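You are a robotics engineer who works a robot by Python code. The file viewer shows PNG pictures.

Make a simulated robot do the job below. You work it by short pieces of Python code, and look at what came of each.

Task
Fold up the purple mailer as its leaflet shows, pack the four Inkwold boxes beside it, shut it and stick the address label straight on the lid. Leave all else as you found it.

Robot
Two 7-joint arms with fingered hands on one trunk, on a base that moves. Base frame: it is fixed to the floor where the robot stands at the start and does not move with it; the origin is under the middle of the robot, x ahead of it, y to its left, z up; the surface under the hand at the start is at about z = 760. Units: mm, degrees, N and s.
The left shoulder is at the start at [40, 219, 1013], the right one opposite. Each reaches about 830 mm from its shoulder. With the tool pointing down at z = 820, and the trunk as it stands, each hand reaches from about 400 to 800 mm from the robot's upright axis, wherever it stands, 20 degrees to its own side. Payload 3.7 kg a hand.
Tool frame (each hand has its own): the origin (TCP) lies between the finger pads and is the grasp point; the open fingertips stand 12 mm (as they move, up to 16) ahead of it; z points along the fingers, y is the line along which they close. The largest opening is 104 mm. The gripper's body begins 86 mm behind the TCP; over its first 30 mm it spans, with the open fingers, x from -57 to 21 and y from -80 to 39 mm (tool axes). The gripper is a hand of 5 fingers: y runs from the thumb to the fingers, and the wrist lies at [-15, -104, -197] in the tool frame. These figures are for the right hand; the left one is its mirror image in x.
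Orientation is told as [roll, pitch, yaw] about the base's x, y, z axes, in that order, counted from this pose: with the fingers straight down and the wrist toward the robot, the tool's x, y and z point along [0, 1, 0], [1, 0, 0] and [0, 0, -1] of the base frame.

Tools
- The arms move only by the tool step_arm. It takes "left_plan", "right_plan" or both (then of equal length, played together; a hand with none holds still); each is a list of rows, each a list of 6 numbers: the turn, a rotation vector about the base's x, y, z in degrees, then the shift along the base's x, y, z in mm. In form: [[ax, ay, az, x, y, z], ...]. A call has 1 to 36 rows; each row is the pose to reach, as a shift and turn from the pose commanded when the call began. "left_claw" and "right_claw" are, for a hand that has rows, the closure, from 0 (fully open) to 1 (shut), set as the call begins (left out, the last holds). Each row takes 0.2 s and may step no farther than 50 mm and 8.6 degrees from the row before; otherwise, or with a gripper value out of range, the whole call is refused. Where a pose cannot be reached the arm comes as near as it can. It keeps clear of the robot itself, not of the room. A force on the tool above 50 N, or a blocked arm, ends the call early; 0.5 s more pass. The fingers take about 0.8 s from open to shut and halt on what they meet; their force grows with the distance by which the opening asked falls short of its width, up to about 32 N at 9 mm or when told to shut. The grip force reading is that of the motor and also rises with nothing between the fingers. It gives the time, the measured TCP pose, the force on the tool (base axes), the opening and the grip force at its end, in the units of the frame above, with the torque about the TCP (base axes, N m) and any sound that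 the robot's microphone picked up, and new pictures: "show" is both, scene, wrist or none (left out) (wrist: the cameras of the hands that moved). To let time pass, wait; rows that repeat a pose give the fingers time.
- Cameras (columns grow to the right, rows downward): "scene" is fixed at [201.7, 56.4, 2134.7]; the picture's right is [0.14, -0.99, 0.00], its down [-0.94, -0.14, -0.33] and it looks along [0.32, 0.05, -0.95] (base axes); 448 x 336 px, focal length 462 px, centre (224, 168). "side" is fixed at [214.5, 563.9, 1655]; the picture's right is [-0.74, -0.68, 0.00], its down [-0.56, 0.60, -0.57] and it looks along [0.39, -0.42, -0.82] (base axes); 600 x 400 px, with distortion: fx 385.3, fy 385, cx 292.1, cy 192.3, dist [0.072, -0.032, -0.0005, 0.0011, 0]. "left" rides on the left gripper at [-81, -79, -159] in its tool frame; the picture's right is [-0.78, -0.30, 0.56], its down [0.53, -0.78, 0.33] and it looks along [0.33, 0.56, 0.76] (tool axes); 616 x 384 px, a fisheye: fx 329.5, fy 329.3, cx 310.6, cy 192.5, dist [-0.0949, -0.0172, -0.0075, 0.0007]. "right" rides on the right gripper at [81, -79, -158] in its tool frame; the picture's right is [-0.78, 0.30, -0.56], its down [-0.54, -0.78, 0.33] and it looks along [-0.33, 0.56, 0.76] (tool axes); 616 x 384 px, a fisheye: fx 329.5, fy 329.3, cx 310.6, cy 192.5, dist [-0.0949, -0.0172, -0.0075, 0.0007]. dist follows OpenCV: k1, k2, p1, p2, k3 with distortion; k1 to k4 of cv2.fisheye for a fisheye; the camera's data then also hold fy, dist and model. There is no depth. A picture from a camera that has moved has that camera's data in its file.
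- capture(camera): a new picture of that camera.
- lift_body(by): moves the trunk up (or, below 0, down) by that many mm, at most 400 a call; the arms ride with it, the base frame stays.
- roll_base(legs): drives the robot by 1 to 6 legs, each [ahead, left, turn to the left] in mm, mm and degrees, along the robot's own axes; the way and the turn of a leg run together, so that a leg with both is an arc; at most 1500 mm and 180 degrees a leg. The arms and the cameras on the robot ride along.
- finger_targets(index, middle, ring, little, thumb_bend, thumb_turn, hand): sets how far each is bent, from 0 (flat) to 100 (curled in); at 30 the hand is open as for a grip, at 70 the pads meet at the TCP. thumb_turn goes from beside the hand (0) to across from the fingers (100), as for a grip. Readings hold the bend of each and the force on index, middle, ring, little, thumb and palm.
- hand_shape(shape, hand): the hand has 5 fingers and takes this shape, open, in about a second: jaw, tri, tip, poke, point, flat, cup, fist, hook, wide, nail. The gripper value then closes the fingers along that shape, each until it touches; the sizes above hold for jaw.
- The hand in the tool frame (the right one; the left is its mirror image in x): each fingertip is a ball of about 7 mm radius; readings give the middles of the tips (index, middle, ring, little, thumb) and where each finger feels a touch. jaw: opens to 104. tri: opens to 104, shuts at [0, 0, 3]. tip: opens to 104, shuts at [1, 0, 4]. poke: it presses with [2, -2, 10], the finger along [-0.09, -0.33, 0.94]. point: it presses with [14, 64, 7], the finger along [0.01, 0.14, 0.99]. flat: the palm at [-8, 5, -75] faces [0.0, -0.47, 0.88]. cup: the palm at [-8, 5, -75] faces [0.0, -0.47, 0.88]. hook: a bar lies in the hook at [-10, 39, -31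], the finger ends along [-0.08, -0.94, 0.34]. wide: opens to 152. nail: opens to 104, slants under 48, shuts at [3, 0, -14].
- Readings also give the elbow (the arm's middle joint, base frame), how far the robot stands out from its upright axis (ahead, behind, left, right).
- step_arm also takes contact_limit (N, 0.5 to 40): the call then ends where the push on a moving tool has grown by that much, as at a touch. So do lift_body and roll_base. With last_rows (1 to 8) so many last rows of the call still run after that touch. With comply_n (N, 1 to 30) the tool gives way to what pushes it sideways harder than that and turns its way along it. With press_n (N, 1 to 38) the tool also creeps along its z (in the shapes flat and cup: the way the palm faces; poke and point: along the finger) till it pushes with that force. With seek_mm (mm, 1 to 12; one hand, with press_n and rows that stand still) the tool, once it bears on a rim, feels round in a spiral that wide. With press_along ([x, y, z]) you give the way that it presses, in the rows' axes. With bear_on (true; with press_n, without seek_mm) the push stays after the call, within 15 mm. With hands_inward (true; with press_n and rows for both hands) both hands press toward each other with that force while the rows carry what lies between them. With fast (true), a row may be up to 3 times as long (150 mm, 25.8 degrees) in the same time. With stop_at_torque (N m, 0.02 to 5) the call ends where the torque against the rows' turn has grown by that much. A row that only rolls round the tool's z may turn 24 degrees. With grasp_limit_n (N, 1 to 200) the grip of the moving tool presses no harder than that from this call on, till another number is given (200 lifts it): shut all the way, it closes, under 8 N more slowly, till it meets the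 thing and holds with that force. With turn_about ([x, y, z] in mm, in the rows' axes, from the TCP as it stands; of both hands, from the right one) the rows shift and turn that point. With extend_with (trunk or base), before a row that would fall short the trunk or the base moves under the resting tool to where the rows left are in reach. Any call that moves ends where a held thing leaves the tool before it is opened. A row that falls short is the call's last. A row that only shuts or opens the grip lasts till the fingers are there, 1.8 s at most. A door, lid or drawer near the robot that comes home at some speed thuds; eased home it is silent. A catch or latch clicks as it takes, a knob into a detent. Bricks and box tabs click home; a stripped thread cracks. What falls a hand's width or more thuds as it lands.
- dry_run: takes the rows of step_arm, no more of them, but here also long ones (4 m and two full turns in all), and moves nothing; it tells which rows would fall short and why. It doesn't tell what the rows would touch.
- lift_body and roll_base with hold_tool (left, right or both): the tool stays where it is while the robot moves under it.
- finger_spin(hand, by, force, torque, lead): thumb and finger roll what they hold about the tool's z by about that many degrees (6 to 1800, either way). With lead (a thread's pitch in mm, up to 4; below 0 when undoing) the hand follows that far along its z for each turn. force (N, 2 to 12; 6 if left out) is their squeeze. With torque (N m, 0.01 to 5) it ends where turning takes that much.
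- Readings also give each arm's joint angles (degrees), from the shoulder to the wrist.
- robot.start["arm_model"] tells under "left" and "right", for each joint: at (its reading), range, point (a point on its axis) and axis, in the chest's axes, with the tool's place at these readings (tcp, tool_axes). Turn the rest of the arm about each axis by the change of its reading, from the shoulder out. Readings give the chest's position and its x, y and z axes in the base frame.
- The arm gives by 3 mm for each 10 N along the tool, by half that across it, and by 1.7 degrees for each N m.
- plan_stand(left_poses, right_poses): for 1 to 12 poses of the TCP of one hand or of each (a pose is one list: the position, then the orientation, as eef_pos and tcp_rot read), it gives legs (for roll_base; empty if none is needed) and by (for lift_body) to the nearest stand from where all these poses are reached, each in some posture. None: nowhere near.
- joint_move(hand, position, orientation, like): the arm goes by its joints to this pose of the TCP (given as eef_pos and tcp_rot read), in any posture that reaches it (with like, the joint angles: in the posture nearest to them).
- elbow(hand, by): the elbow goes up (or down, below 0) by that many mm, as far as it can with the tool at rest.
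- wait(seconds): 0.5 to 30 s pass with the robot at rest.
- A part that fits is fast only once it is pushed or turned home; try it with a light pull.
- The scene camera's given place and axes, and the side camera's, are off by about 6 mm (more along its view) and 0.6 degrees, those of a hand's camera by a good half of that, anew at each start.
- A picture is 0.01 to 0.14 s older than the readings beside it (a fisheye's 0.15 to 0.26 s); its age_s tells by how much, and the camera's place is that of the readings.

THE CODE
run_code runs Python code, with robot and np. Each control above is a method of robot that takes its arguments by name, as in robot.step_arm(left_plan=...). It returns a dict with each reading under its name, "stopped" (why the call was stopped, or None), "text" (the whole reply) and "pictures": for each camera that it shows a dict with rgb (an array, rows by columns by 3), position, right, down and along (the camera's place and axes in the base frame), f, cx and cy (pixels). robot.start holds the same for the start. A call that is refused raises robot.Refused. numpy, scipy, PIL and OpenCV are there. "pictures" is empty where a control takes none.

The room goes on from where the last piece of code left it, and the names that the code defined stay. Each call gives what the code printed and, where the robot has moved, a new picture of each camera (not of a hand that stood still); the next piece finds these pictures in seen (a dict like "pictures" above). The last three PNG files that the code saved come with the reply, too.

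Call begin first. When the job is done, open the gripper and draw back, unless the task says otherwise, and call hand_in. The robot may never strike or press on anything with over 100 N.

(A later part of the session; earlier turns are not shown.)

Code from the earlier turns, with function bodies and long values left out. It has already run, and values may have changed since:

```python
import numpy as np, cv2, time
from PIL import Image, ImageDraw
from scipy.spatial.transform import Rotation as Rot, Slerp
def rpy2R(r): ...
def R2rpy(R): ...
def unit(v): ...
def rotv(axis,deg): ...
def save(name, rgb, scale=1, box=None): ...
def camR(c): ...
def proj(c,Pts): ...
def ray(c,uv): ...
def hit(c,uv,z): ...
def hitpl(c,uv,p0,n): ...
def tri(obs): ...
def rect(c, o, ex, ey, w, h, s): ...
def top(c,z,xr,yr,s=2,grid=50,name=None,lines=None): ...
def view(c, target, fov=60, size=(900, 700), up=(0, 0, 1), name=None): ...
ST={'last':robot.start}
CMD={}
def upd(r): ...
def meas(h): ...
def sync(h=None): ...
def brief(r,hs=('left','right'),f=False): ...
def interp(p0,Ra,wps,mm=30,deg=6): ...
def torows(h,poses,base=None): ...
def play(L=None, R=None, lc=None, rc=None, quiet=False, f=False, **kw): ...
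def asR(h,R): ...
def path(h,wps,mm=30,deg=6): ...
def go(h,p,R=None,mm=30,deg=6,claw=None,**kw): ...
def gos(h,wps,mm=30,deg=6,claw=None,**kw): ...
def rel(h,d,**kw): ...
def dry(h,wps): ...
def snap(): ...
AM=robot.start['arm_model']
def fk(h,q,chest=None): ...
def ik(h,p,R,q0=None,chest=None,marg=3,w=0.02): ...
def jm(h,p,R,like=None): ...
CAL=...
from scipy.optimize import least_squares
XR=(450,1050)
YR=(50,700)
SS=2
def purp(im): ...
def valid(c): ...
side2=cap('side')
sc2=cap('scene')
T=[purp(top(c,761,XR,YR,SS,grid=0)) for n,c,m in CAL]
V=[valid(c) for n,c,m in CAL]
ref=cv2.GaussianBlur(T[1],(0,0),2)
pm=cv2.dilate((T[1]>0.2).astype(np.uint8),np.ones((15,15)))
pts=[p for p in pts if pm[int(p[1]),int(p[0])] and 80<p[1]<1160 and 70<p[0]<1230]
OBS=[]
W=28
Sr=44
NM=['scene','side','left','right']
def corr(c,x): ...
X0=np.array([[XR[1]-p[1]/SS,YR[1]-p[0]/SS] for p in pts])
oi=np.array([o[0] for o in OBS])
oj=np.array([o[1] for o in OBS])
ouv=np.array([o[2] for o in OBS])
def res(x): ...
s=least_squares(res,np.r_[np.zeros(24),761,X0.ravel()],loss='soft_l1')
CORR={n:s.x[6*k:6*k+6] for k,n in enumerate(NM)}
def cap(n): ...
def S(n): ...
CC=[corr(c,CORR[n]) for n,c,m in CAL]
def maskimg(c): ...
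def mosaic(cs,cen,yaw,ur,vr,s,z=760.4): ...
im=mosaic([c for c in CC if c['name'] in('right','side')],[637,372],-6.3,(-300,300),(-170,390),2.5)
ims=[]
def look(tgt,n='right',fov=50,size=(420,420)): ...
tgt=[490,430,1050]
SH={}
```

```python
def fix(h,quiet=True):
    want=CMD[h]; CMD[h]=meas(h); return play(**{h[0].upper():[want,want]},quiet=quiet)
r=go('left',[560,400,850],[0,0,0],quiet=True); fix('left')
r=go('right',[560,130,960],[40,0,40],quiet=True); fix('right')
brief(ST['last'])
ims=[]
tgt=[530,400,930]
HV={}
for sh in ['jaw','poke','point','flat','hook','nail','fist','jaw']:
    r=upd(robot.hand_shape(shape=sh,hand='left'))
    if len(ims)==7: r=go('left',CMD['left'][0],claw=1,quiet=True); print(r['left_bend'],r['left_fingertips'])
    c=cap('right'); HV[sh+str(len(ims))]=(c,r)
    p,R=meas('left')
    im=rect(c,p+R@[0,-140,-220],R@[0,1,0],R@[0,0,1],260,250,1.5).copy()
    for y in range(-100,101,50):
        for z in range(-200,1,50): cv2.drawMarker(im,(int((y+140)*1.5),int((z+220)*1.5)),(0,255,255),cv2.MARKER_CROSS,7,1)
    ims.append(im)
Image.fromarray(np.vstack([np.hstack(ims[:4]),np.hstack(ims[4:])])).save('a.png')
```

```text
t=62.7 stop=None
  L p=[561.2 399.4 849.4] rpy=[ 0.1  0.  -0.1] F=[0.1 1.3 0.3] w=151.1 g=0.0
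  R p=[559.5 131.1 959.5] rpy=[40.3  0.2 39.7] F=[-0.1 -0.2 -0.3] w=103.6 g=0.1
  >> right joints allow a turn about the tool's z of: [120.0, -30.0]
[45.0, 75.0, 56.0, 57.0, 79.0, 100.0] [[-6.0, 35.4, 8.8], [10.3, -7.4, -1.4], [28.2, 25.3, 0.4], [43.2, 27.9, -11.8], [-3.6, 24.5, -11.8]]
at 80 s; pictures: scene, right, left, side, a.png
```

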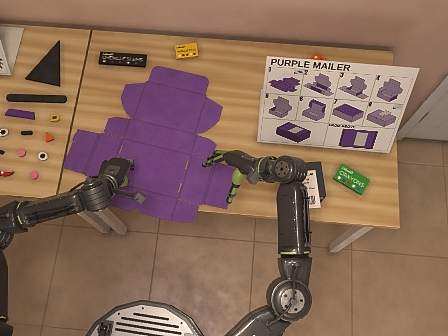

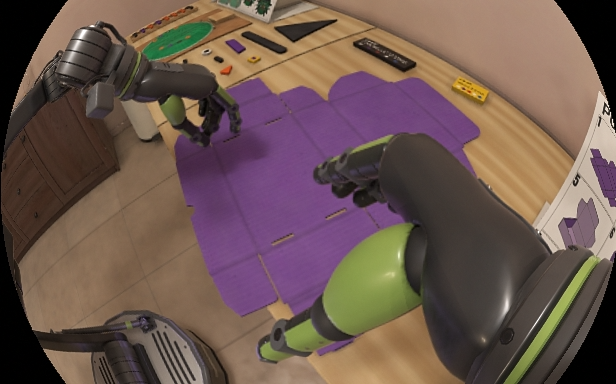

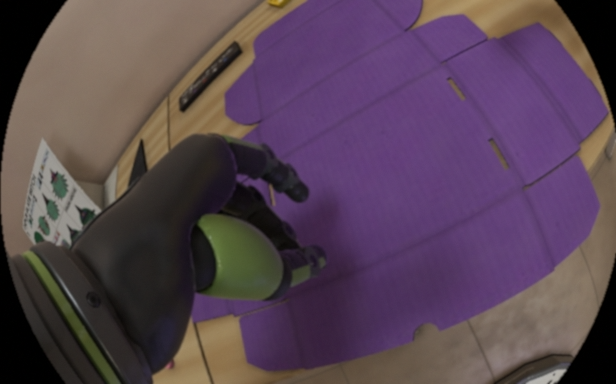

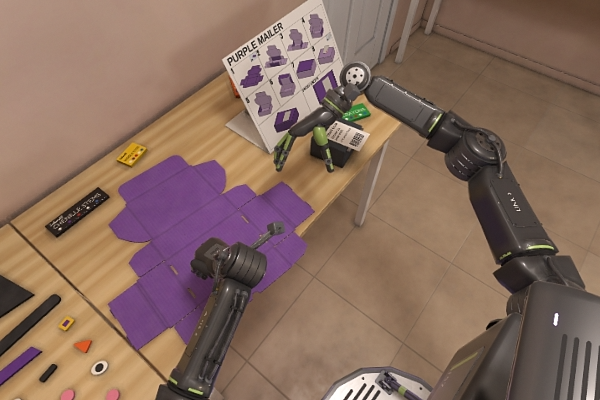

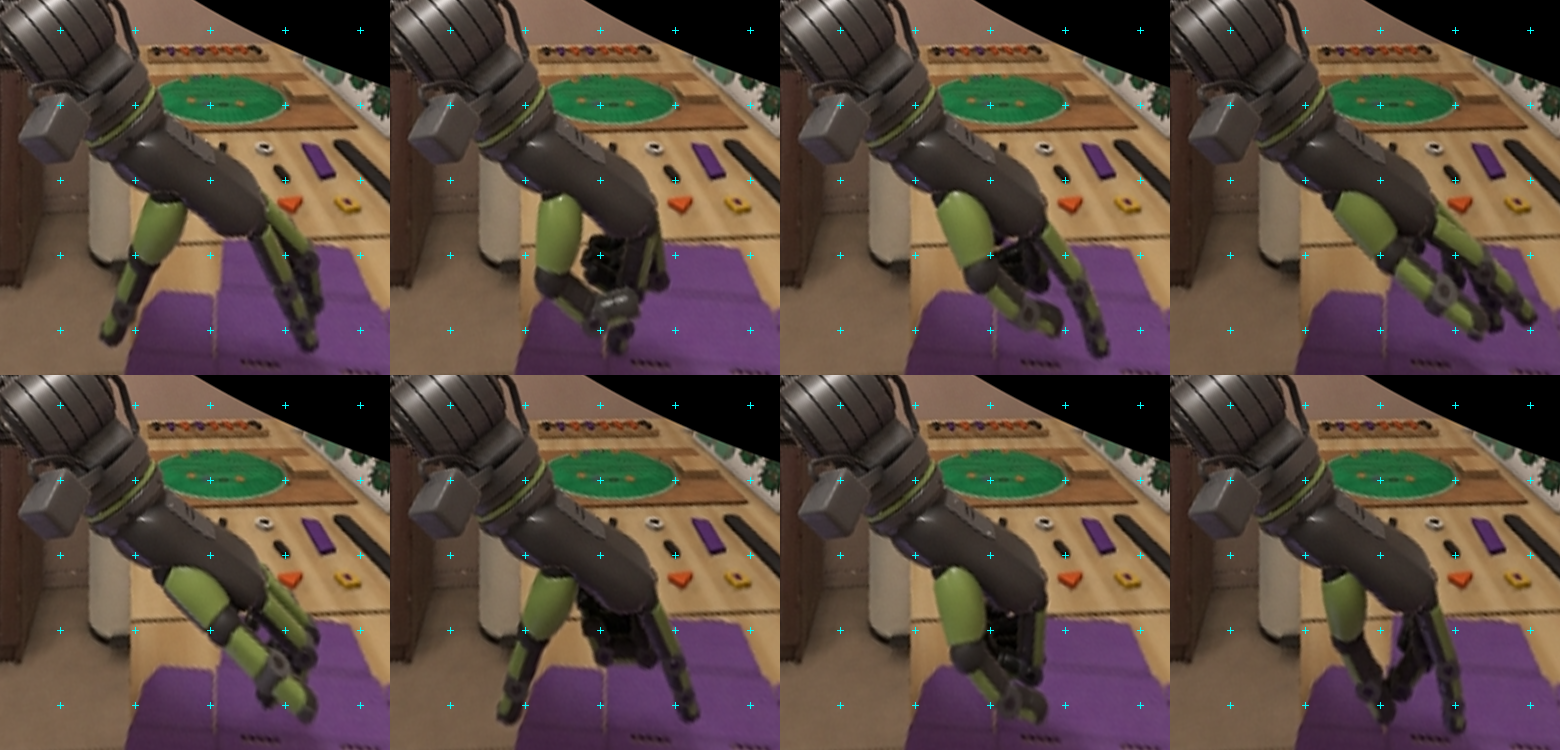

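```python
r=go('left',[560,400,900],[0,0,0],claw=0,quiet=True)
r=upd(robot.hand_shape(shape='jaw',hand='left')); print(r['left_bend'])
for cl in (0.5,0.85,1.0,0.0):
    r=go('left',CMD['left'][0],claw=cl,quiet=True); print(cl,r['left_bend'],r['left_fingertips'],r['left_gripper_width'],r['left_grasp_force'])
def ft(h,idx=None,mid=None,ring=None,lit=None,tb=None,tt=None,quiet=False):
    a={k:v for k,v in dict(index=idx,middle=mid,ring=ring,little=lit,thumb_bend=tb,thumb_turn=tt).items() if v is not None}
    r=upd(robot.finger_targets(hand=h,**a))
    if not quiet: print(h,r[h+'_bend'],r[h+'_fingertips'],r[h+'_finger forces'],r['stopped'])
    return r
FT={}
ft('left',30,30,30,30,0,0)
for b in (0,10,20,30,40,50,60,70,80,90,100):
    FT[b]=ft('left',b,b,b,b)
ft('left',0,0,0,0)
for tt in (0,50,100):
    for tb in (0,30,60,100):
        r=ft('left',tb=tb,tt=tt,quiet=True); print(tb,tt,r['left_bend'][4:],r['left_fingertips'][4])
r=upd(robot.hand_shape(shape='jaw',hand='left'))
```

```text
[31.0, 30.0, 30.0, 31.0, 33.0, 97.0]
0.5 [50.0, 50.0, 50.0, 50.0, 50.0, 100.0] [[-5.8, 33.4, 4.1], [11.2, 33.5, 4.1], [28.3, 33.5, 0.0], [43.3, 37.1, -12.2], [0.8, -34.5, 3.0]] 52.1 0.0
0.85 [67.0, 65.0, 64.0, 64.0, 65.0, 100.0] [[-6.0, 11.2, 4.1], [11.1, 14.1, 2.5], [28.7, 15.4, 0.1], [43.4, 17.5, -11.8], [-0.8, -10.1, 1.7]] 14.3 0.0
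1.0 [70.0, 71.0, 71.0, 71.0, 70.0, 100.0] [[-5.0, 3.6, 4.5], [11.5, 3.1, 2.7], [27.8, 2.6, 1.3], [41.8, 5.8, -11.8], [0.9, -2.8, 2.5]] 0.0 32.0
0.0 [31.0, 30.0, 30.0, 30.0, 34.0, 97.0] [[-5.5, 57.4, 2.6], [10.8, 58.7, 4.7], [28.0, 59.8, 0.1], [43.0, 57.2, -19.2], [-0.2, -59.2, 2.6]] 96.5 0.1
left [31.0, 30.0, 30.0, 30.0, 1.0, 56.0] [[-5.5, 57.4, 2.6], [10.8, 58.7, 4.7], [28.0, 59.8, 0.1], [43.0, 57.2, -19.2], [-63.2, -74.7, -24.7]] [0.1, 0.1, 0.0, 0.0, 0.0, 0.0] None
left [1.0, 3.0, 1.0, 8.0, 6.0, 5.0] [[-12.4, 95.3, -23.5], [11.1, 102.5, -15.6], [32.4, 97.5, -24.0], [51.9, 70.9, -30.4], [-105.7, -48.3, -82.1]] [0.0, 0.1, 0.0, 0.1, 0.0, 0.1] None
left [10.0, 10.0, 10.0, 10.0, 0.0, 0.0] [[-10.0, 86.3, -14.3], [10.7, 92.3, -8.5], [31.0, 85.9, -13.2], [50.1, 68.7, -28.5], [-107.4, -46.1, -90.0]] [0.0, 0.0, 0.0, 0.0, 0.0, 0.1] None
left [21.0, 20.0, 20.0, 20.0, 0.0, 0.0] [[-8.1, 72.0, -3.6], [10.6, 75.8, 0.9], [28.5, 74.0, -5.0], [46.9, 63.7, -22.8], [-107.4, -46.1, -90.0]] [0.0, 0.0, 0.1, 0.0, 0.0, 0.1] None
left [30.0, 30.0, 30.0, 31.0, 0.0, 0.0] [[-6.0, 59.3, 3.1], [11.2, 59.4, 3.8], [28.1, 59.0, 0.3], [43.4, 56.2, -18.8], [-107.4, -46.1, -90.0]] [0.1, 0.0, 0.0, 0.0, 0.0, 0.1] None
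left [30.0, 40.0, 40.0, 39.0, 0.0, 0.0] [[-5.7, 57.9, 2.6], [11.5, 46.1, 3.7], [28.1, 47.8, -0.2], [43.0, 47.6, -15.1], [-107.4, -46.1, -90.0]] [0.0, 0.0, 0.1, 0.1, 0.0, 0.1] None
left [49.0, 50.0, 50.0, 41.0, 0.0, 0.0] [[-7.2, 35.1, 3.5], [10.7, 32.7, 4.2], [28.1, 33.4, 0.4], [44.6, 46.4, -14.5], [-107.4, -46.1, -90.0]] [0.0, 0.0, 0.1, 0.1, 0.0, 0.0] None
left [60.0, 60.0, 60.0, 46.0, 0.0, 0.0] [[-5.3, 20.8, 3.6], [11.1, 20.4, 4.2], [27.3, 21.5, -0.2], [47.0, 38.6, -11.5], [-107.4, -46.1, -90.0]] [0.1, 0.1, 0.1, 0.1, 0.0, 0.1] None
left [70.0, 70.0, 70.0, 54.0, 0.0, 0.0] [[-6.0, 6.8, 4.5], [11.3, 8.2, 3.7], [27.4, 7.7, 0.4], [42.7, 25.8, -8.7], [-107.4, -46.1, -90.0]] [0.0, 0.0, 0.0, 0.0, 0.0, 0.0] None
left [79.0, 80.0, 80.0, 61.0, 0.0, 0.0] [[-4.0, -11.3, -12.3], [9.6, -10.9, -16.2], [24.5, -10.8, -18.8], [40.7, 17.0, -9.5], [-107.4, -46.1, -90.0]] [0.0, 0.0, 0.0, 0.1, 0.0, 0.1] None
left [89.0, 90.0, 90.0, 70.0, 0.0, 0.0] [[-3.5, -17.2, -35.6], [9.5, -13.7, -39.2], [24.4, -16.2, -43.6], [41.7, 6.4, -9.3], [-107.4, -46.1, -90.0]] [0.0, 0.0, 0.0, 0.0, 0.1, 0.0] None
left [98.0, 100.0, 100.0, 79.0, 0.0, 0.0] [[-5.7, -7.8, -54.7], [9.6, -6.8, -57.7], [25.1, -9.6, -61.7], [40.5, -14.0, -20.6], [-107.4, -46.1, -90.0]] [0.0, 0.0, 0.1, 0.0, 0.1, 0.0] None
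left [78.0, 75.0, 78.0, 55.0, 0.0, 0.0] [[-7.0, 7.2, -22.1], [10.2, 10.1, -17.2], [27.2, 4.4, -26.0], [41.3, 25.5, -9.2], [-107.4, -46.1, -90.0]] [0.0, 0.0, 0.0, 0.1, 0.1, 0.0] None
0 0 [0.0, 0.0] [-107.4, -46.1, -90.0]
30 0 [35.0, 3.0] [-107.9, -27.9, -80.1]
60 0 [40.0, 12.0] [-95.9, 5.3, -67.2]
100 0 [100.0, 12.0] [-39.9, 43.0, -52.8]
0 50 [11.0, 38.0] [-78.6, -69.1, -35.0]
30 50 [30.0, 50.0] [-71.1, -55.8, -21.4]
60 50 [32.0, 50.0] [-68.0, -37.0, -14.0]
100 50 [100.0, 26.0] [-33.3, 37.1, -38.7]
0 100 [5.0, 49.0] [-70.9, -73.5, -30.5]
30 100 [32.0, 94.0] [-9.7, -59.7, 1.9]
60 100 [32.0, 100.0] [1.5, -34.1, 6.3]
100 100 [81.0, 81.0] [-5.8, 20.3, -8.5]
at 123 s; pictures: scene, left, side
```

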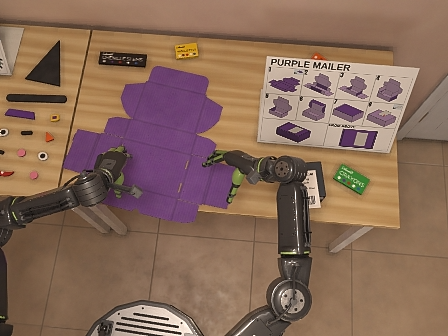

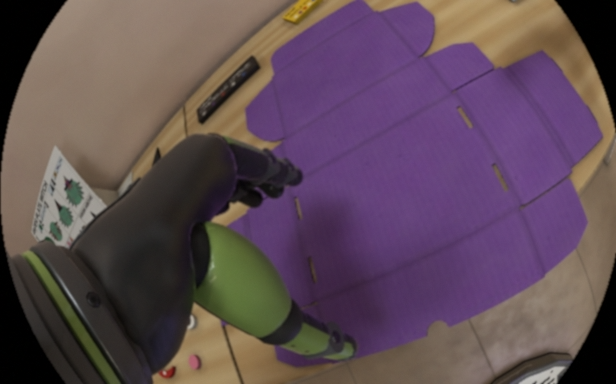

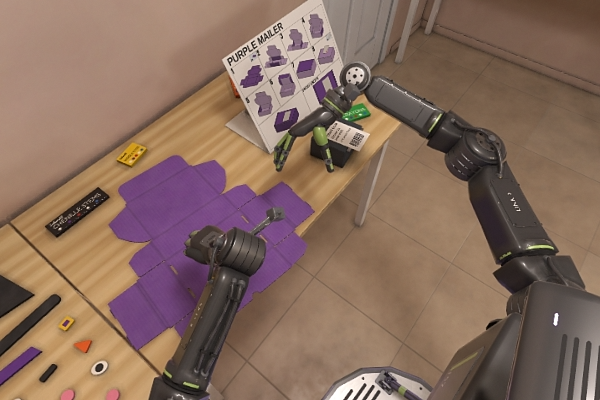

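```python
BOX=dict(c=np.array([635.8,361.6]),yaw=-6.3,z=760.4)
def bR(): return rotv([0,0,1],BOX['yaw'])@np.array([[0,-1,0],[1,0,0],[0,0,1.]]).T
def W(u,v,w=0): return np.r_[BOX['c'],BOX['z']]+bR()@np.array([u,v,w],float)
def B(p): return (np.array(p,float)-np.r_[BOX['c'],BOX['z']])@bR()
def tips(h):
    p,R=meas(h); return np.array(ST['last'][h+'_fingertips'])@R.T+p
E1,E2=W(-98.5,-147),W(184,-96.5); print(E1,E2,np.degrees(np.arctan2((E2-E1)[0],-(E2-E1)[1])))
r=go('left',[500,680,930],[0,0,-20],quiet=True)
r=gos('right',[([580,250,900],[0,0,45]),(W(15,15,35),[0,0,45])],quiet=True); fix('right')
r=rel('right',[0,0,-30],mm=3,contact_limit=3,f=True)
print(tips('right'))
print(r['text'])
```

```text
[500.5 475.6 760.4] [519.7 189.3 760.4] 3.83520074186667
t=135.5 stop=stopped in row 9 (right hand): the force on the tool changed by as much as was asked; the commanded pose now lies on the row's line, as far along as the tool got
  R p=[650.9 345.2 774.5] rpy=[-0.5 -0.2 45. ] F=[ 0.2 -1.1  1.6] w=103.6 g=0.1
    ff=[0.1 1.2 0.  0.  0.  0.1] bend=[30. 30. 30. 30. 30. 97.] q=[ 88.   12.2 -97.3  53.8  95.8 -45.5  -5.2]
  >> right joints allow a turn about the tool's z of: [90.0, -30.0]
  >> stopped in row 9 (right hand): the force on the tool changed by as much as was asked; the commanded pose now lies on the row's line, as far along as the tool got
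[[687.3 390.9 771.2]
 [699.6 380.  770.8]
 [712.4 367.5 775.1]
 [721.1 354.7 794.7]
 [609.5 303.5 771.8]]
time: 135.5
left_eef_pos: [500.5, 680.7, 929.5]
left_tcp_rot: [-0.2, 0.0, -20.0]
left_contact_force: [0.5, 0.4, 0.5]
left_wrist_torque: [0.0, 0.01, 0.04]
left_gripper_width: 94.6
left_grasp_force: 0.1
left_shape: jaw
left_bend: [31.0, 30.0, 30.0, 30.0, 35.0, 97.0]
left_finger forces: [0.0, 0.1, 0.1, 0.0, 0.0, 0.0]
left_fingertips: [[-5.9, 57.8, 3.0], [10.7, 58.6, 4.3], [27.8, 59.2, -0.4], [43.9, 57.5, -19.4], [-0.4, -59.5, 1.7]]
left_joint angles: [78.9, 69.2, -56.1, 103.0, 83.4, -77.6, 12.5]
left_elbow: [171.6, 857.9, 1011.8]
right_eef_pos: [650.9, 345.2, 774.5]
right_tcp_rot: [-0.5, -0.2, 45.0]
right_contact_force: [0.2, -1.1, 1.6]
right_wrist_torque: [0.02, -0.06, -0.01]
right_gripper_width: 103.6
right_grasp_force: 0.1
right_shape: jaw
right_bend: [30.0, 30.0, 30.0, 30.0, 30.0, 97.0]
right_finger forces: [0.1, 1.2, 0.0, 0.0, 0.0, 0.1]
right_fingertips: [[6.6, 58.1, 3.4], [-9.8, 59.0, 4.0], [-27.7, 59.3, -0.2], [-43.1, 56.4, -19.6], [-0.2, -58.8, 2.5]]
right_touch: [-, [-7.6, 61.6, 11.8], -, -, -]
right_joint angles: [88.0, 12.2, -97.3, 53.8, 95.8, -45.5, -5.2]
right_elbow: [353.6, 82.8, 1009.8]
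right joints allow a turn about the tool's z of: [90.0, -30.0]
trunk travel left (down, up): [-260.0, 211.0]
robot x, y, heading: [1.9, 352.0, -0.3]
stands out: [731.0, 414.0, 583.0, 336.0]
chest position: [3.4, 353.2, 1022.9]
chest axes: [[1.0, -0.0058, -0.0019], [0.0058, 1.0, -0.0015], [0.0019, 0.0015, 1.0]]
stopped in row 9 (right hand): the force on the tool changed by as much as was asked; the commanded pose now lies on the row's line, as far along as the tool got
at 136 s; pictures: scene, right, left, side
```

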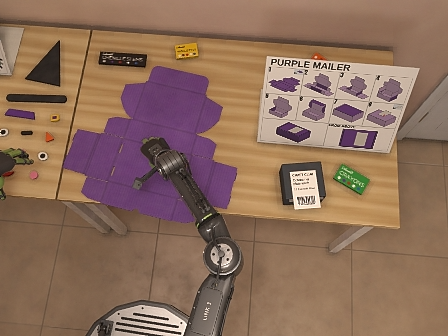

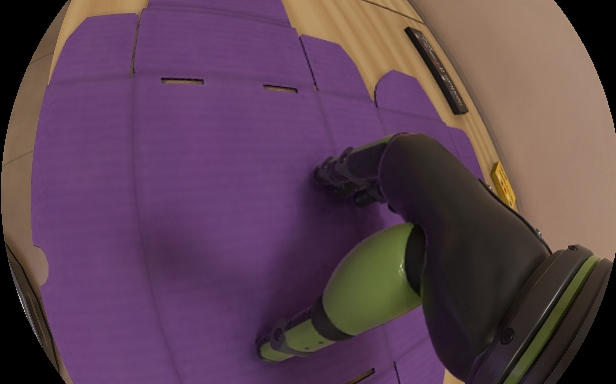

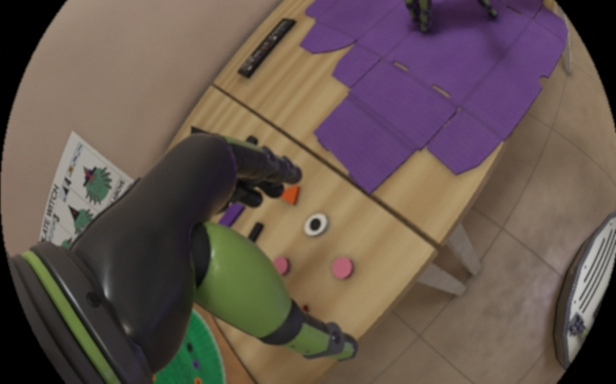

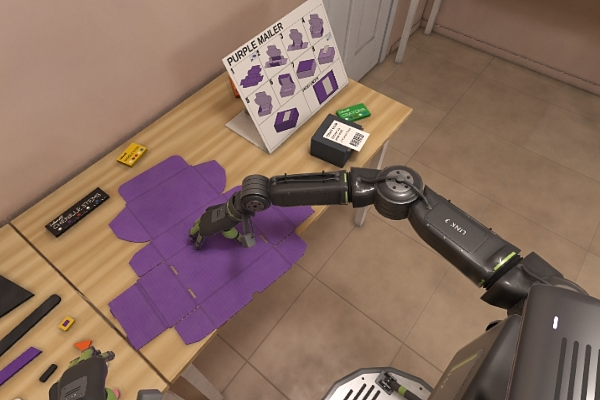

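```python
def res2(x):
    r_=res(x); r_[-1]=(x[24]-762.3)/0.2; return r_
s=least_squares(res2,s.x,loss='soft_l1'); CORR={n:s.x[6*k:6*k+6] for k,n in enumerate(NM)}; print(s.x[:25],np.median(abs(s.fun))*.6)
BOX['z']=762.3
p0,Ra=CMD['right']
r=play(R=[CMD['right']]*5,press_n=8,f=True)
p0,Ra=CMD['right']
c0=np.r_[BOX['c'],0]
def rigid(p,R,c0,c1,dyaw):
    Rz=rotv([0,0,1],dyaw); return (Rz@(p-c0)+c1,Rz@R)
wps=[rigid(p0,Ra,c0,c0+[-45,-15,0],0)]
r=gos('right',wps,mm=6,deg=1,press_n=8,f=True)
```

```text
[ -2.3   1.2   1.    0.    0.2  -0.2  -1.3  -0.5   1.1  -0.   -0.7  -0.4   2.2   2.2   2.1  -0.4  -0.5   0.2   0.2  -2.5   2.9   0.3   0.   -0.2 762.2] 0.1974756301549974
t=139.0 stop=None
  R p=[650.3 345.1 773.7] rpy=[-0.3 -1.  44.9] F=[-1.4 -0.7  7.7] w=104.0 g=0.1
    ff=[0.  7.7 0.  0.  0.  0.2] bend=[30. 30. 30. 30. 30. 97.] q=[ 87.6  12.5 -97.1  54.   95.5 -44.6  -5.2]
  >> right joints allow a turn about the tool's z of: [90.0, -30.0]
t=141.6 stop=None
  R p=[608.  330.1 773.3] rpy=[-0.4 -1.3 44.8] F=[3.8 2.1 8.5] w=99.1 g=0.1
    ff=[0.  7.7 0.1 0.  0.9 0. ] bend=[30. 29. 30. 30. 30. 97.] q=[  89.8   21.6 -100.3   72.8   87.2  -42.     8.5]
  >> right joints allow a turn about the tool's z of: [120.0, -50.0]
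at 142 s; pictures: scene, right, side
```

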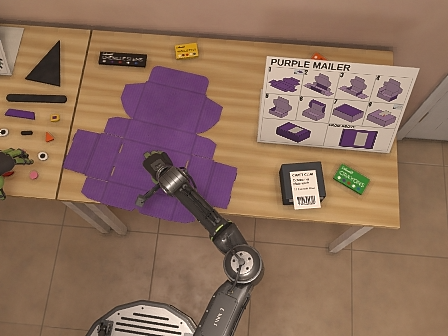

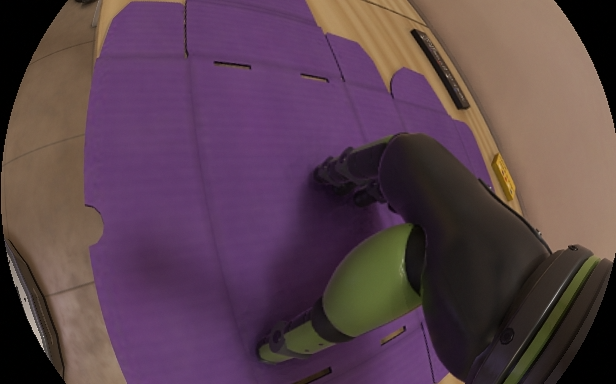

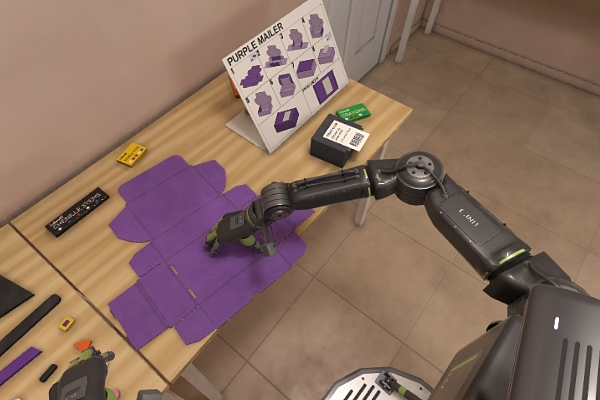

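```python
r=go('right',[560,230,860],[0,0,25],quiet=True)
for h in ('left','right'):
    upd(robot.hand_shape(shape='flat',hand=h))
    ft(h,10,3,10,10,quiet=True); ft(h,10,3,10,10)
def tipl(h,i=1): return np.array(ST['last'][h+'_fingertips'][i])
def at(h,P,R,loc):
    R=asR(h,R); return (np.array(P,float)-R@np.array(loc,float),R)
def both(Lw,Rw,mm=30,deg=6,**kw):
    # synchronised waypoints
    L=[];Rr=[]; a=CMD['left']; b=CMD['right']
    for l,rr in zip(Lw,Rw):
        l=(np.array(l[0],float),asR('left',l[1])); rr=(np.array(rr[0],float),asR('right',rr[1]))
        n=max(len(interp(*a,[l],mm,deg)),len(interp(*b,[rr],mm,deg)))
        for s,e,o in ((a,l,L),(b,rr,Rr)):
            rv=Rot.from_matrix(e[1]@s[1].T).as_rotvec()
            for i in range(1,n+1): o.append((s[0]+(e[0]-s[0])*i/n,Rot.from_rotvec(rv*i/n).as_matrix()@s[1]))
        a,b=l,rr
    return play(L=L,R=Rr,**kw)
def fix2():
    w=dict(CMD); sync(); return play(L=[w['left']]*2,R=[w['right']]*2,quiet=True)
r=both([at('left',W(-80,40,60),[0,0,-25],tipl('left')),at('left',W(-80,40,16),[0,0,-25],tipl('left'))],[at('right',W(80,40,60),[0,0,20],tipl('right')),at('right',W(80,40,16),[0,0,20],tipl('right'))],quiet=True)
fix2()
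for h in ('left','right'):
    r=rel(h,[0,0,-14],mm=2,contact_limit=2.5,f=True); print(r.get(h+'_touch')); print(B(tips(h)))
```

```text
left [10.0, 3.0, 10.0, 10.0, 73.0, 6.0] [[-9.4, 84.5, -11.9], [9.6, 102.7, -16.2], [31.1, 86.3, -14.3], [52.3, 69.6, -30.0], [-41.1, 56.2, -47.5]] [0.1, 0.0, 0.0, 0.0, 0.0, 0.0] None
right [10.0, 3.0, 10.0, 10.0, 73.0, 6.0] [[8.8, 85.4, -13.2], [-11.4, 103.5, -16.5], [-31.0, 87.0, -13.8], [-51.9, 68.0, -28.2], [41.4, 55.7, -47.5]] [0.1, 0.1, 0.0, 0.0, 0.0, 0.0] None
t=156.8 stop=stopped in row 7 (left hand): the force on the tool changed by as much as was asked; the commanded pose now lies on the row's line, as far along as the tool got
  L p=[586.4 472.6 755. ] rpy=[  0.1  -0.9 -25.1] F=[ 0.3 -0.9  2. ] w=39.6 g=1.6
    ff=[0.1 0.  2.2 0.  0.  0. ] bend=[ 8.  3. 10. 10. 73.  6.] q=[ 66.4  36.1 -68.8  90.3  53.9 -62.3  28. ]
  >> left joints allow a turn about the tool's z of: [90.0, -130.0]
  >> stopped in row 7 (left hand): the force on the tool changed by as much as was asked; the commanded pose now lies on the row's line, as far along as the tool got
[None, None, [31.4, 86.5, -7.6], None, None]
[[ -67.1   17.2    7.8]
 [ -81.    38.8   10.5]
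 [-106.7   29.4    7.2]
 [-132.1   21.    23.9]
 [ -48.1  -22.1   41. ]]
t=158.3 stop=stopped in row 5 (right hand): the force on the tool changed by as much as was asked; the commanded pose now lies on the row's line, as far along as the tool got
  R p=[565.8 253.1 756.4] rpy=[ 0.1  0.3 20. ] F=[ 1.3 -0.3  3.4] w=39.2 g=0.5
    ff=[1.8 0.  0.3 0.  0.  0. ] bend=[11.  3. 10. 10. 73.  6.] q=[  93.    33.8 -107.    94.6   60.6  -48.9   55.1]
  >> right joints allow a turn about the tool's z of: [130.0, -100.0]
  >> stopped in row 5 (right hand): the force on the tool changed by as much as was asked; the commanded pose now lies on the row's line, as far along as the tool got
[[10.2, 84.6, -7.4], None, None, None, None]
[[ 68.9  14.4   5.7]
 [ 79.9  40.3  10. ]
 [104.4  34.1   6.7]
 [131.9  26.4  21.9]
 [ 53.7 -25.8  41.4]]
at 158 s; pictures: scene, right, left, side
```

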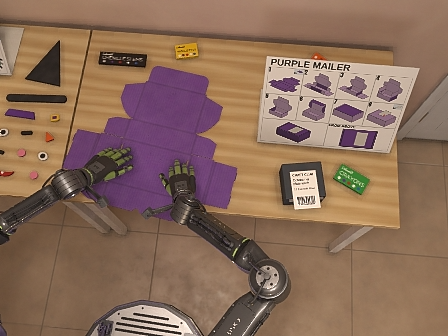

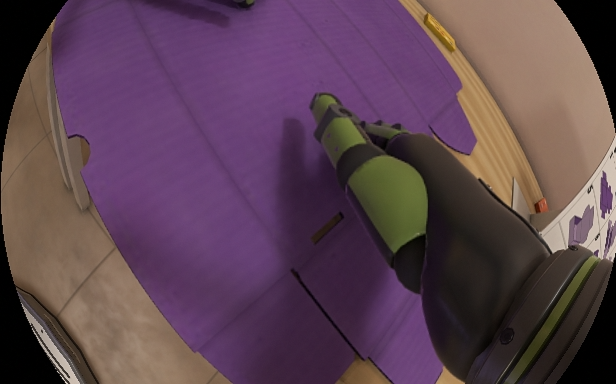

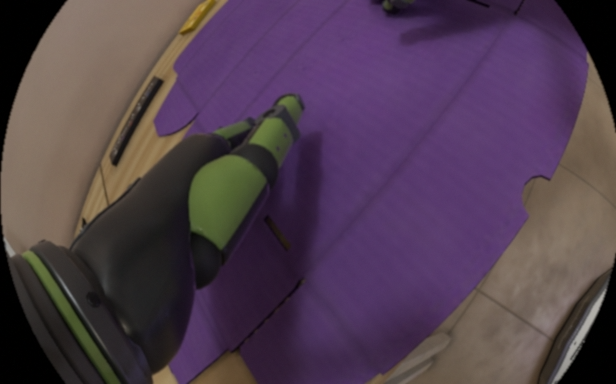

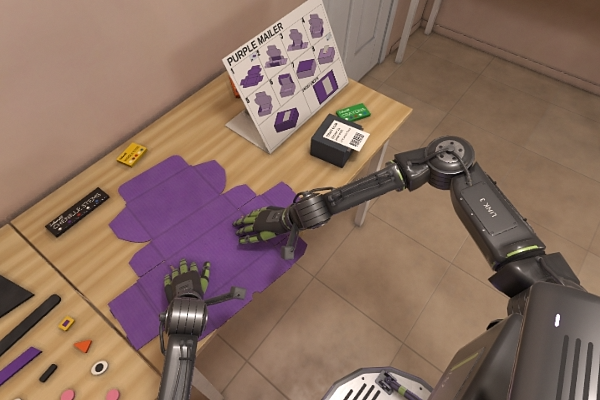

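```python
r=play(L=[CMD['left']]*4,R=[CMD['right']]*4,press_n=5,press_along=[0,0,-1],f=True)
def drag2(dc,dyaw,n=5,mm=5):
    c0=np.r_[BOX['c'],0]; c1=c0+np.r_[dc,0]
    r=both([rigid(*CMD['left'],c0,c1,dyaw)],[rigid(*CMD['right'],c0,c1,dyaw)],mm=mm,deg=1,press_n=n,press_along=[0,0,-1],f=True)
    return r
r=drag2([-45,-15],0)
```

```text
t=159.6 stop=None
  L p=[585.6 470.  753.4] rpy=[  0.2  -0.9 -25.1] F=[0.8 0.3 2.5] w=38.9 g=1.7
    ff=[2.6 0.  0.4 0.  0.  0.1] bend=[10.  3. 10. 10. 73.  6.] q=[ 66.4  35.9 -68.7  89.8  54.2 -62.2  27.6]
  R p=[565.4 253.5 753.5] rpy=[-0.1  0.2 20. ] F=[-1.3 -0.5  3.5] w=38.4 g=1.3
    ff=[0.2 0.2 2.5 0.1 0.  0. ] bend=[ 6.  3.  9. 10. 73.  6.] q=[  92.6   33.8 -107.1   94.6   60.   -48.8   55.4]
  >> left joints allow a turn about the tool's z of: [90.0, -130.0]
  >> right joints allow a turn about the tool's z of: [140.0, -110.0]
t=162.1 stop=None
  L p=[542.1 457.4 753.6] rpy=[  0.3  -0.9 -25. ] F=[1.8 1.1 5.1] w=41.6 g=2.3
    ff=[1.2 0.  3.8 0.  0.  0.1] bend=[ 9.  3. 11. 10. 73.  6.] q=[ 63.9  38.5 -68.9 101.3  49.  -66.2  36.3]
  R p=[522.5 239.9 753.9] rpy=[-0.4 -0.3 20. ] F=[2.9 0.6 5.5] w=39.1 g=3.3
    ff=[0.7 1.2 3.7 0.  0.  0. ] bend=[ 7.  4.  9. 10. 71.  3.] q=[  92.4   40.2 -106.9  106.3   53.7  -52.1   61.5]
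  >> left joints allow a turn about the tool's z of: [130.0, -170.0]
  >> right joints allow a turn about the tool's z of: [150.0, -180.0]
at 162 s; pictures: scene, right, left, side
```

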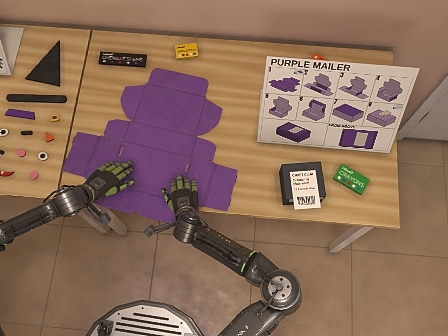

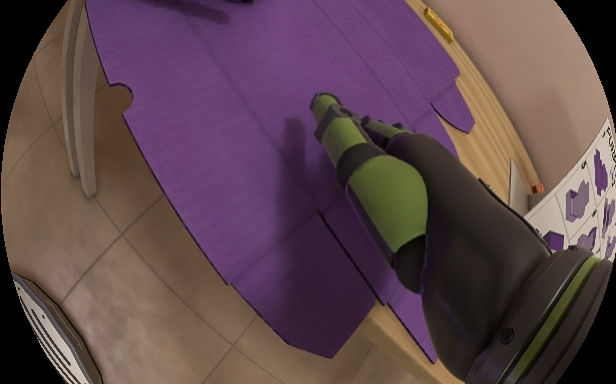

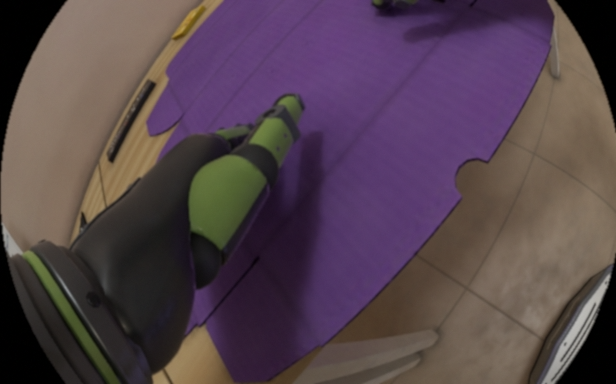

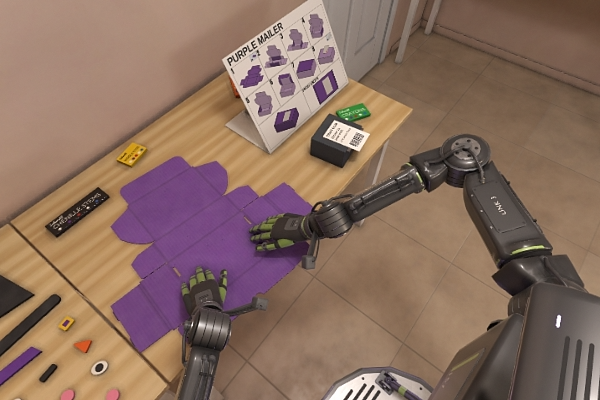

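```python
r=both([(CMD['left'][0]+[0,0,60],None),([480,620,900],None)],[(CMD['right'][0]+[0,0,60],None),([450,130,900],None)],quiet=True)
lib4=r'''
# panel model in flat coordinates (u right, v away, w up)
def _mir(P): return [(-u,v) for u,v in P][::-1]
_ear=[(113.4,77),(178,77),(183,82),(183,129),(160,141),(113.4,144)]
_flap=[(104,150),(116,151.5),(128,158),(143,171),(157,190),(169,210),(169,263),(104,285)]
_inner=[(197,-72),(267.5,-69),(267.5,-52),(270.5,-52),(270.5,-25),(267.5,-25),(267.5,25),(270.5,25),(270.5,52),(267.5,52),(267.5,69),(197,72)]
PAN={'base':(None,None,None,[(-117,-74),(117,-74),(117,74),(-117,74)]),
 'F':('base',(0,-74),(-1,0),[(-113.4,-74),(-113.4,-147),(-11,-147),(-8,-139),(0,-136),(8,-139),(11,-147),(113.4,-147),(113.4,-74)]),
 'B':('base',(0,74),(1,0),[(-113.4,74),(113.4,74),(113.4,147),(-113.4,147)]),
 'eFR':('F',(113.4,0),(0,-1),[(u,-v) for u,v in _ear]),'eFL':('F',(-113.4,0),(0,1),[(-u,-v) for u,v in _ear]),
 'eBR':('B',(113.4,0),(0,-1),_ear),'eBL':('B',(-113.4,0),(0,1),_mir(_ear)),
 'SR':('base',(117,0),(0,-1),[(117,-75),(190,-75),(190,75),(117,75)]),'SL':('base',(-117,0),(0,1),_mir([(117,-75),(190,-75),(190,75),(117,75)])),
 'tR':('SR',(190,0),(0,-1),[(190,-72),(197,-72),(197,72),(190,72)]),'tL':('SL',(-190,0),(0,1),_mir([(190,-72),(197,-72),(197,72),(190,72)])),
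 'iR':('tR',(197,0),(0,-1),_inner),'iL':('tL',(-197,0),(0,1),_mir(_inner)),
 'lid':('B',(0,147),(1,0),[(-104,147),(104,147),(104,292),(-104,292)]),
 'fR':('lid',(104,0),(0,-1),_flap),'fL':('lid',(-104,0),(0,1),_mir(_flap)),
 'tuck':('lid',(0,292),(1,0),[(-100,292),(100,292),(100,342),(95,354),(83,360),(-83,360),(-95,354),(-100,342)])}
M=globals().get('M') or dict({k:0. for k in PAN if k!='base'},x=635.8,y=361.6,yaw=-6.3,z=762.3,tu=0.,tv=0.)
def frames(m=None):
    m=dict(M,**(m or {}))
    R=rotv([0,0,1],m['yaw'])@np.array([[0,-1,0],[1,0,0],[0,0,1.]]).T@rotv([1,0,0],m['tu'])@rotv([0,1,0],m['tv'])
    Fm={'base':(R,np.array([m['x'],m['y'],m['z']]))}
    for k,(par,p,a,_) in PAN.items():
        if par is None: continue
        Rp,tp=Fm[par]; p=np.array([p[0],p[1],0.]); Rl=rotv([a[0],a[1],0],m[k])
        Fm[k]=(Rp@Rl,tp+Rp@(p-Rl@p))
    return Fm
def PW(k,u,v,w=0,**m):
    R,t=frames(m)[k]; return R@np.array([u,v,w],float)+t
def W(u,v,w=0): return PW('base',u,v,w,tu=0,tv=0,z=762.3)
def B(p):
    R,t=frames(dict(tu=0,tv=0,z=762.3))['base']; return (np.array(p,float)-t)@R
def bR(): return frames(dict(tu=0,tv=0))['base'][0]
def _dense(P,step=15):
    P=np.array(P,float); out=[]
    for a,b in zip(P,np.roll(P,-1,0)):
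        n=int(max(1,np.ceil(np.linalg.norm(b-a)/step))); out+=[a+(b-a)*i/n for i in range(n)]
    out=np.array(out); return np.c_[out,np.zeros(len(out))]
DEN={k:_dense(v[3]) for k,v in PAN.items()}; DEN4={k:_dense(v[3],3) for k,v in PAN.items()}
def polys(m=None,D=None):
    Fm=frames(m); D=D or DEN; return {k:D[k]@Fm[k][0].T+Fm[k][1] for k in PAN}
def visible(cpos,Pts,m=None,skip=None):
    from matplotlib.path import Path
    Fm=frames(m); vis=np.ones(len(Pts),bool)
    for k in PAN:
        if k==skip: continue
        R,t=Fm[k]; a=(np.array(cpos)-t)@R; b=(Pts-t)@R
        with np.errstate(all='ignore'): s=a[2]/(a[2]-b[:,2])
        ok=(s>0)&(s<1)&(abs(b[:,2])>1.0); X=a+(b-a)*np.nan_to_num(s)[:,None]
        if ok.any(): vis[ok]&=~inpoly(PAN[k][3],X[ok,:2])
    return vis
def inpoly(P,X):
    P=np.array(P,float); ins=np.zeros(len(X),bool)
    for a,b in zip(P,np.roll(P,-1,0)):
        if a[1]==b[1]: continue
        ins^=((a[1]>X[:,1])!=(b[1]>X[:,1]))&(X[:,0]<(b[0]-a[0])*(X[:,1]-a[1])/(b[1]-a[1])+a[0])
    return ins
def classes(c):
    im=cv2.GaussianBlur(c['rgb'],(0,0),0.6).astype(np.float32)+1
    lb=np.log(im[...,2]/im[...,1]); lr=np.log(im[...,0]/im[...,1]); br=im.max(2)
    pur=np.clip((lb-0.0)/0.25,0,1)*(lr>0.05)*(br>28)
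    known=((pur>0.05)|((lr>0.08)&(lb<0.05)&(br>60)&(im[...,0]>im[...,2]*1.15)))
    if c.get('model')=='fisheye':
        u,v=np.meshgrid(np.arange(616),np.arange(384)); known&=np.hypot(u-308,v-192)<303
    return pur.astype(np.float32),known.astype(np.float32)
def sil(c,PL,shape):
    m=np.zeros((shape[0]*2,shape[1]*2),np.uint8)
    for k,Pts in PL.items():
        uv=proj(c,Pts); uv=uv[(abs(uv)<5000).all(1)]
        if len(uv)>2: cv2.fillPoly(m,[np.round((uv*2-.5)*16).astype(np.int32)],255,cv2.LINE_8,4)
    return cv2.resize(m,(shape[1],shape[0]),interpolation=cv2.INTER_AREA).astype(np.float32)/255
def fit(cs,keys,apply=True,step=None,init=None):
    D=[classes(c) for c in cs]; m=dict(M,**(init or {}))
    wt=[(np.linalg.norm(c['position']-np.array([m['x'],m['y'],800]))/c['f'])**1 for c in cs]
    def cost(m):
        PL=polys(m); return sum(w*(np.abs(sil(c,PL,p.shape)-p)*k).sum() for c,(p,k),w in zip(cs,D,wt))
    best=cost(m); sc={k:(1 if k in 'xyz' else 0.3 if k in('yaw','tu','tv') else 1.0) for k in keys}
    for st in (step or (8,4,2,1,.5)):
        for it in range(12):
            imp=False
            for k in keys:
                for sg in (1,-1):
                    moved=False
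                    while True:
                        m2=dict(m); m2[k]+=sg*st*sc[k]; c2=cost(m2)
                        if c2<best-0.5: m,best,imp,moved=m2,c2,True,True
                        else: break
                    if moved: break
            if not imp: break
    print('fit',{k:round(m[k],1) for k in keys},round(best))
    if apply: M.update(m)
    return m
def draw(c,m=None,col=(0,255,0),hidden=False):
    im=c['rgb'].copy()
    for k,Pts in polys(m,DEN4).items():
        v=visible(c['position'],Pts,m,k); uv=proj(c,Pts)
        for (x,y),vv in zip(uv,v):
            if (vv or hidden) and 0<=x<im.shape[1] and 0<=y<im.shape[0]: cv2.circle(im,(int(x*8-4),int(y*8-4)),6,col if vv else (255,120,0),-1,cv2.LINE_AA,3)
    return im
def show(cs,tgt=None,rad=260,size=(700,560),name='a.png',ov=True,m=None,gain=1.25,cols=2,pts=None):
    tgt=W(0,40,50) if tgt is None else np.array(tgt,float); ims=[]; VV=[]
    for c in cs:
        d=np.linalg.norm(tgt-c['position']); fov=min(2*np.degrees(np.arctan(rad/d)),100)
        v=view(c,tgt,fov,size); v['rgb']=np.clip(v['rgb']*float(gain),0,255).astype(np.uint8); VV.append(v)
        im=draw(v,m) if ov else v['rgb'].copy()
        if pts is not None:
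            for x,y in proj(v,pts): cv2.drawMarker(im,(int(x),int(y)),(255,255,0),cv2.MARKER_CROSS,9,1)
        ims.append(im)
    cols=min(cols,len(ims))
    while len(ims)%cols: ims.append(np.zeros_like(ims[0]))
    Image.fromarray(np.vstack([np.hstack(ims[i:i+cols]) for i in range(0,len(ims),cols)])).save(name)
    ST['V']=VV
def caps(ns=('scene','side','left','right')): return [cap(n) for n in ns]
'''.replace("    from matplotlib.path import Path\n","")
open('lib4.py','w').write(lib4); exec(lib4)
cs=caps(); t=time.time(); fit(cs,['x','y','yaw']); print(time.time()-t)
show([cs[1],cs[3]],W(0,80,0),rad=330)
```

```text
fit {'x': 626.3, 'y': 358.6, 'yaw': -6.0} 29513
1.6978938579559326
at 165 s; pictures: scene, right, left, side, a.png
```

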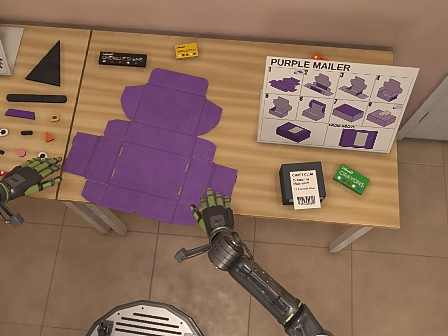

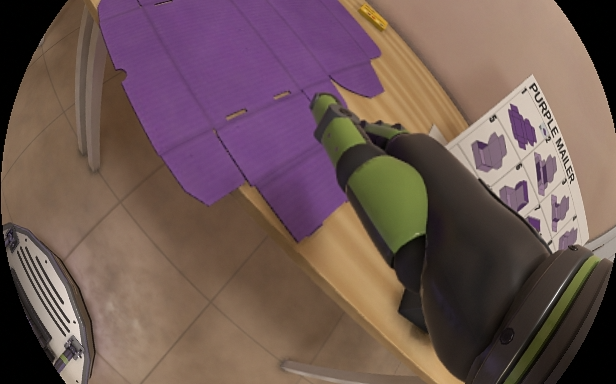

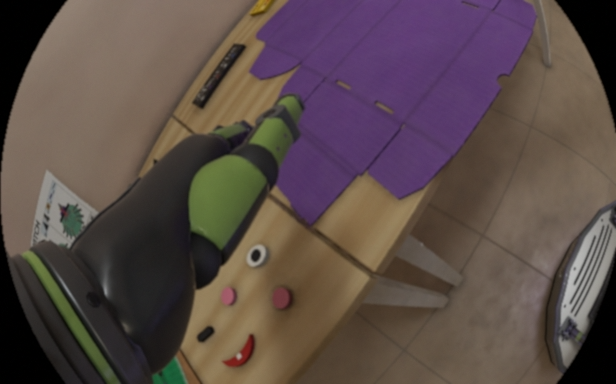

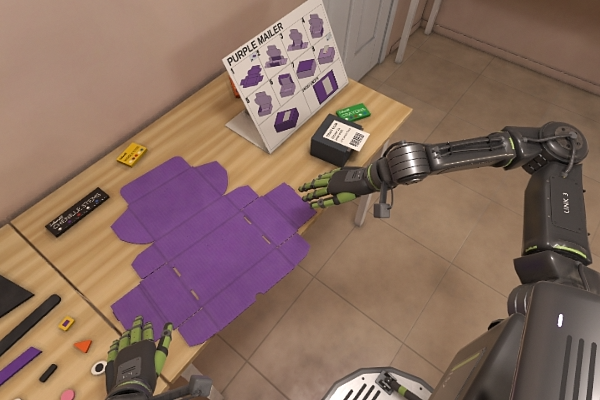

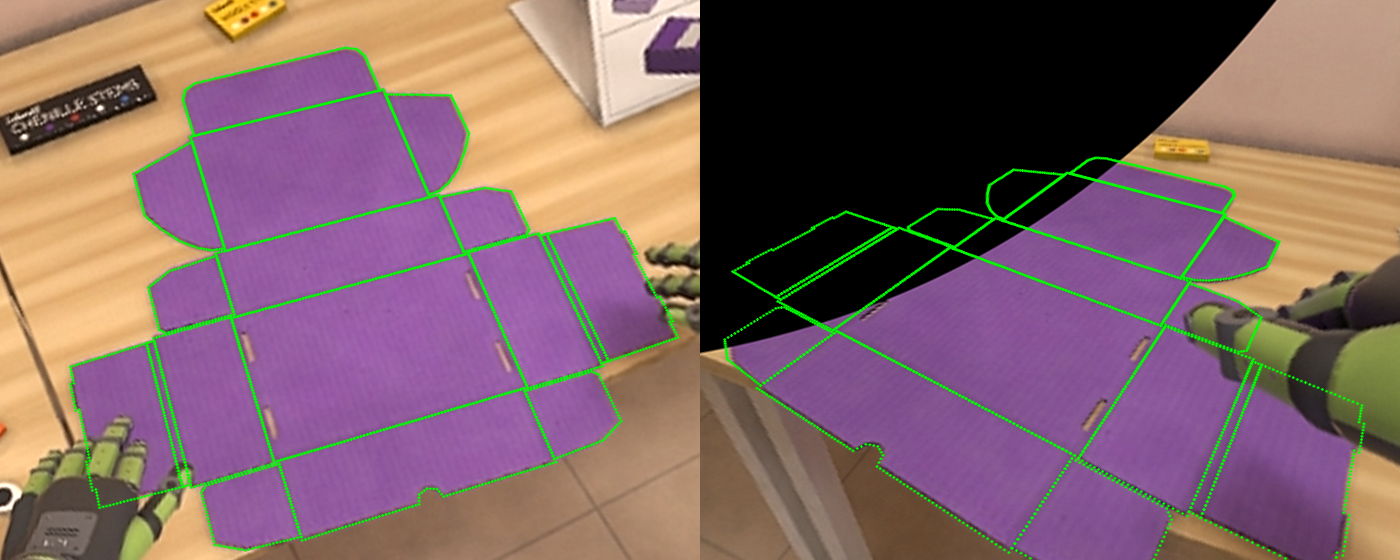

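```python
def edge_x(y): return 500.5+(475.6-y)*0.067
G=W(80,-128,-0.8); print(G, edge_x(G[1])-G[0])
Rg=rpy2R([0,-90,15])
for p in (G,G+[-70,-20,0]): print(ik('right',p,Rg))
r=upd(robot.hand_shape(shape='tri',hand='right'))
dry('right',[([420,240,880],[0,-45,15]),(G+[-60,-16,0],Rg),(G,Rg)])
```

```text
[490.6 292.4 761.5] 22.13428092674178
(array([  48.9,   28. , -109.7,   88.3,  -86.2,  -93.7,  131. ]), np.float64(0.15803354462339428))
(array([  31.9,   36.6,  -95.6,   99.3, -101.8,  -87.3,  125.7]), np.float64(0.198077239978459))
right hand would fall short: row 1, 2, 3 (row 1: joint 4 at its end (1 is at the shoulder); short by 52.0 mm and 20.0 degrees; another posture of the arm reaches the last pose; with extend_with the robot looks for a place from which the rows are in reach)
right fingertips at the last pose, as now bent (base frame): [[490.0, 301.0, 817.0], [496.0, 284.0, 818.0], [445.0, 254.0, 752.0], [444.0, 241.0, 750.0], [489.0, 301.0, 705.0]]
at 165 s; pictures: scene, right, side
```

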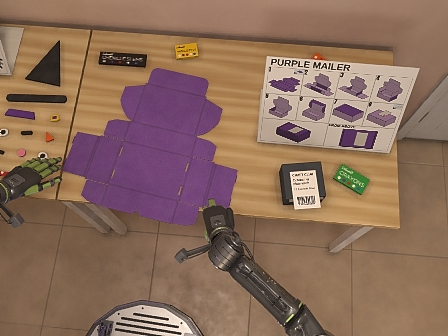

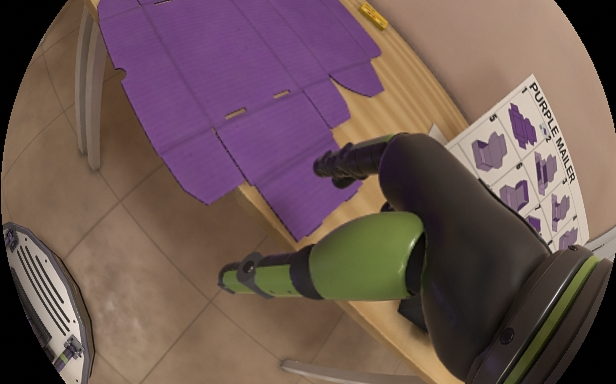

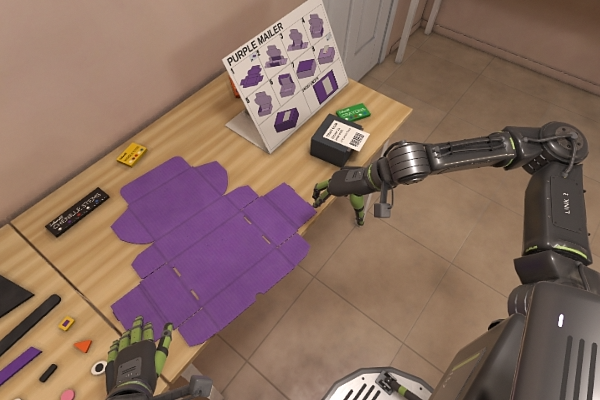

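```python
def iks(h,p,R,n=14,chest=None,pr=True,seed=0):
    rg=np.array(AM[h]['range']); rs=np.random.RandomState(seed); out=[]
    R=asR(h,R)
    for i in range(n):
        q0=np.array([70,35,-60,90,0,0,0.])+rs.uniform(-1,1,7)*[25,20,30,20,130,80,130]
        q,e=ik(h,np.array(p,float),R,q0,chest)
        if e<2: out.append((np.minimum(q-rg[:,0],rg[:,1]-q).min(),q))
    out.sort(key=lambda a:-a[0]); keep=[]
    for m,q in out:
        if all(abs(q-k)[4:].max()>70 for _,k in keep): keep.append((m,q))
    if pr:
        for m,q in keep: print('  marg %.0f'%m,np.round(q),'elbow',np.round(fk(h,q,chest)[2][3]))
        if not keep: print('  none')
    return keep
def Rz_tool(R,deg): return R@rotv([0,0,1],deg)
for yaw in (15,45):
    for flip in (0,180):
        print(yaw,flip); iks('right',G,Rz_tool(rpy2R([0,-90,yaw]),flip))
print(ST['last']['right_joint angles'])
```

```text
15 0
  marg 49 [ 18.  26. -63.  88.  63.  64. -43.] elbow [134.   7. 752.]
  marg 33 [ 36.  30. -91.  88. -98. -82. 131.] elbow [206. -11. 799.]
15 180
  marg 22 [  34.   30.  -64.  122.    1.  -77. -122.] elbow [204. -15. 799.]
  marg 3 [ -4. -18. -16. 122. -12. -70. 169.] elbow [ 38. 235. 728.]
45 0
  marg 55 [ 26.  34. -64.  80.  40.  60.   1.] elbow [163. -31. 785.]
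  marg 7 [  62.   31. -125.   80.  -97.  -89.  165.] elbow [279. -21. 887.]
  marg 3 [  17.   29.  -48.   80. -156.  -55. -169.] elbow [132.  -9. 759.]
45 180
  marg 25 [  71.   50. -101.  119.   22.  -33. -123.] elbow [243. -99. 953.]
  marg 23 [  21.   35.  -39.  119. -141.   56.    5.] elbow [148. -43. 786.]
  marg 3 [ 11.  21. -22. 119.  37. -67. 169.] elbow [115.  26. 738.]
[109.4, 66.4, -98.6, 122.8, 78.9, -64.6, 40.2]
at 165 s; pictures: none, as the robot has not moved
```

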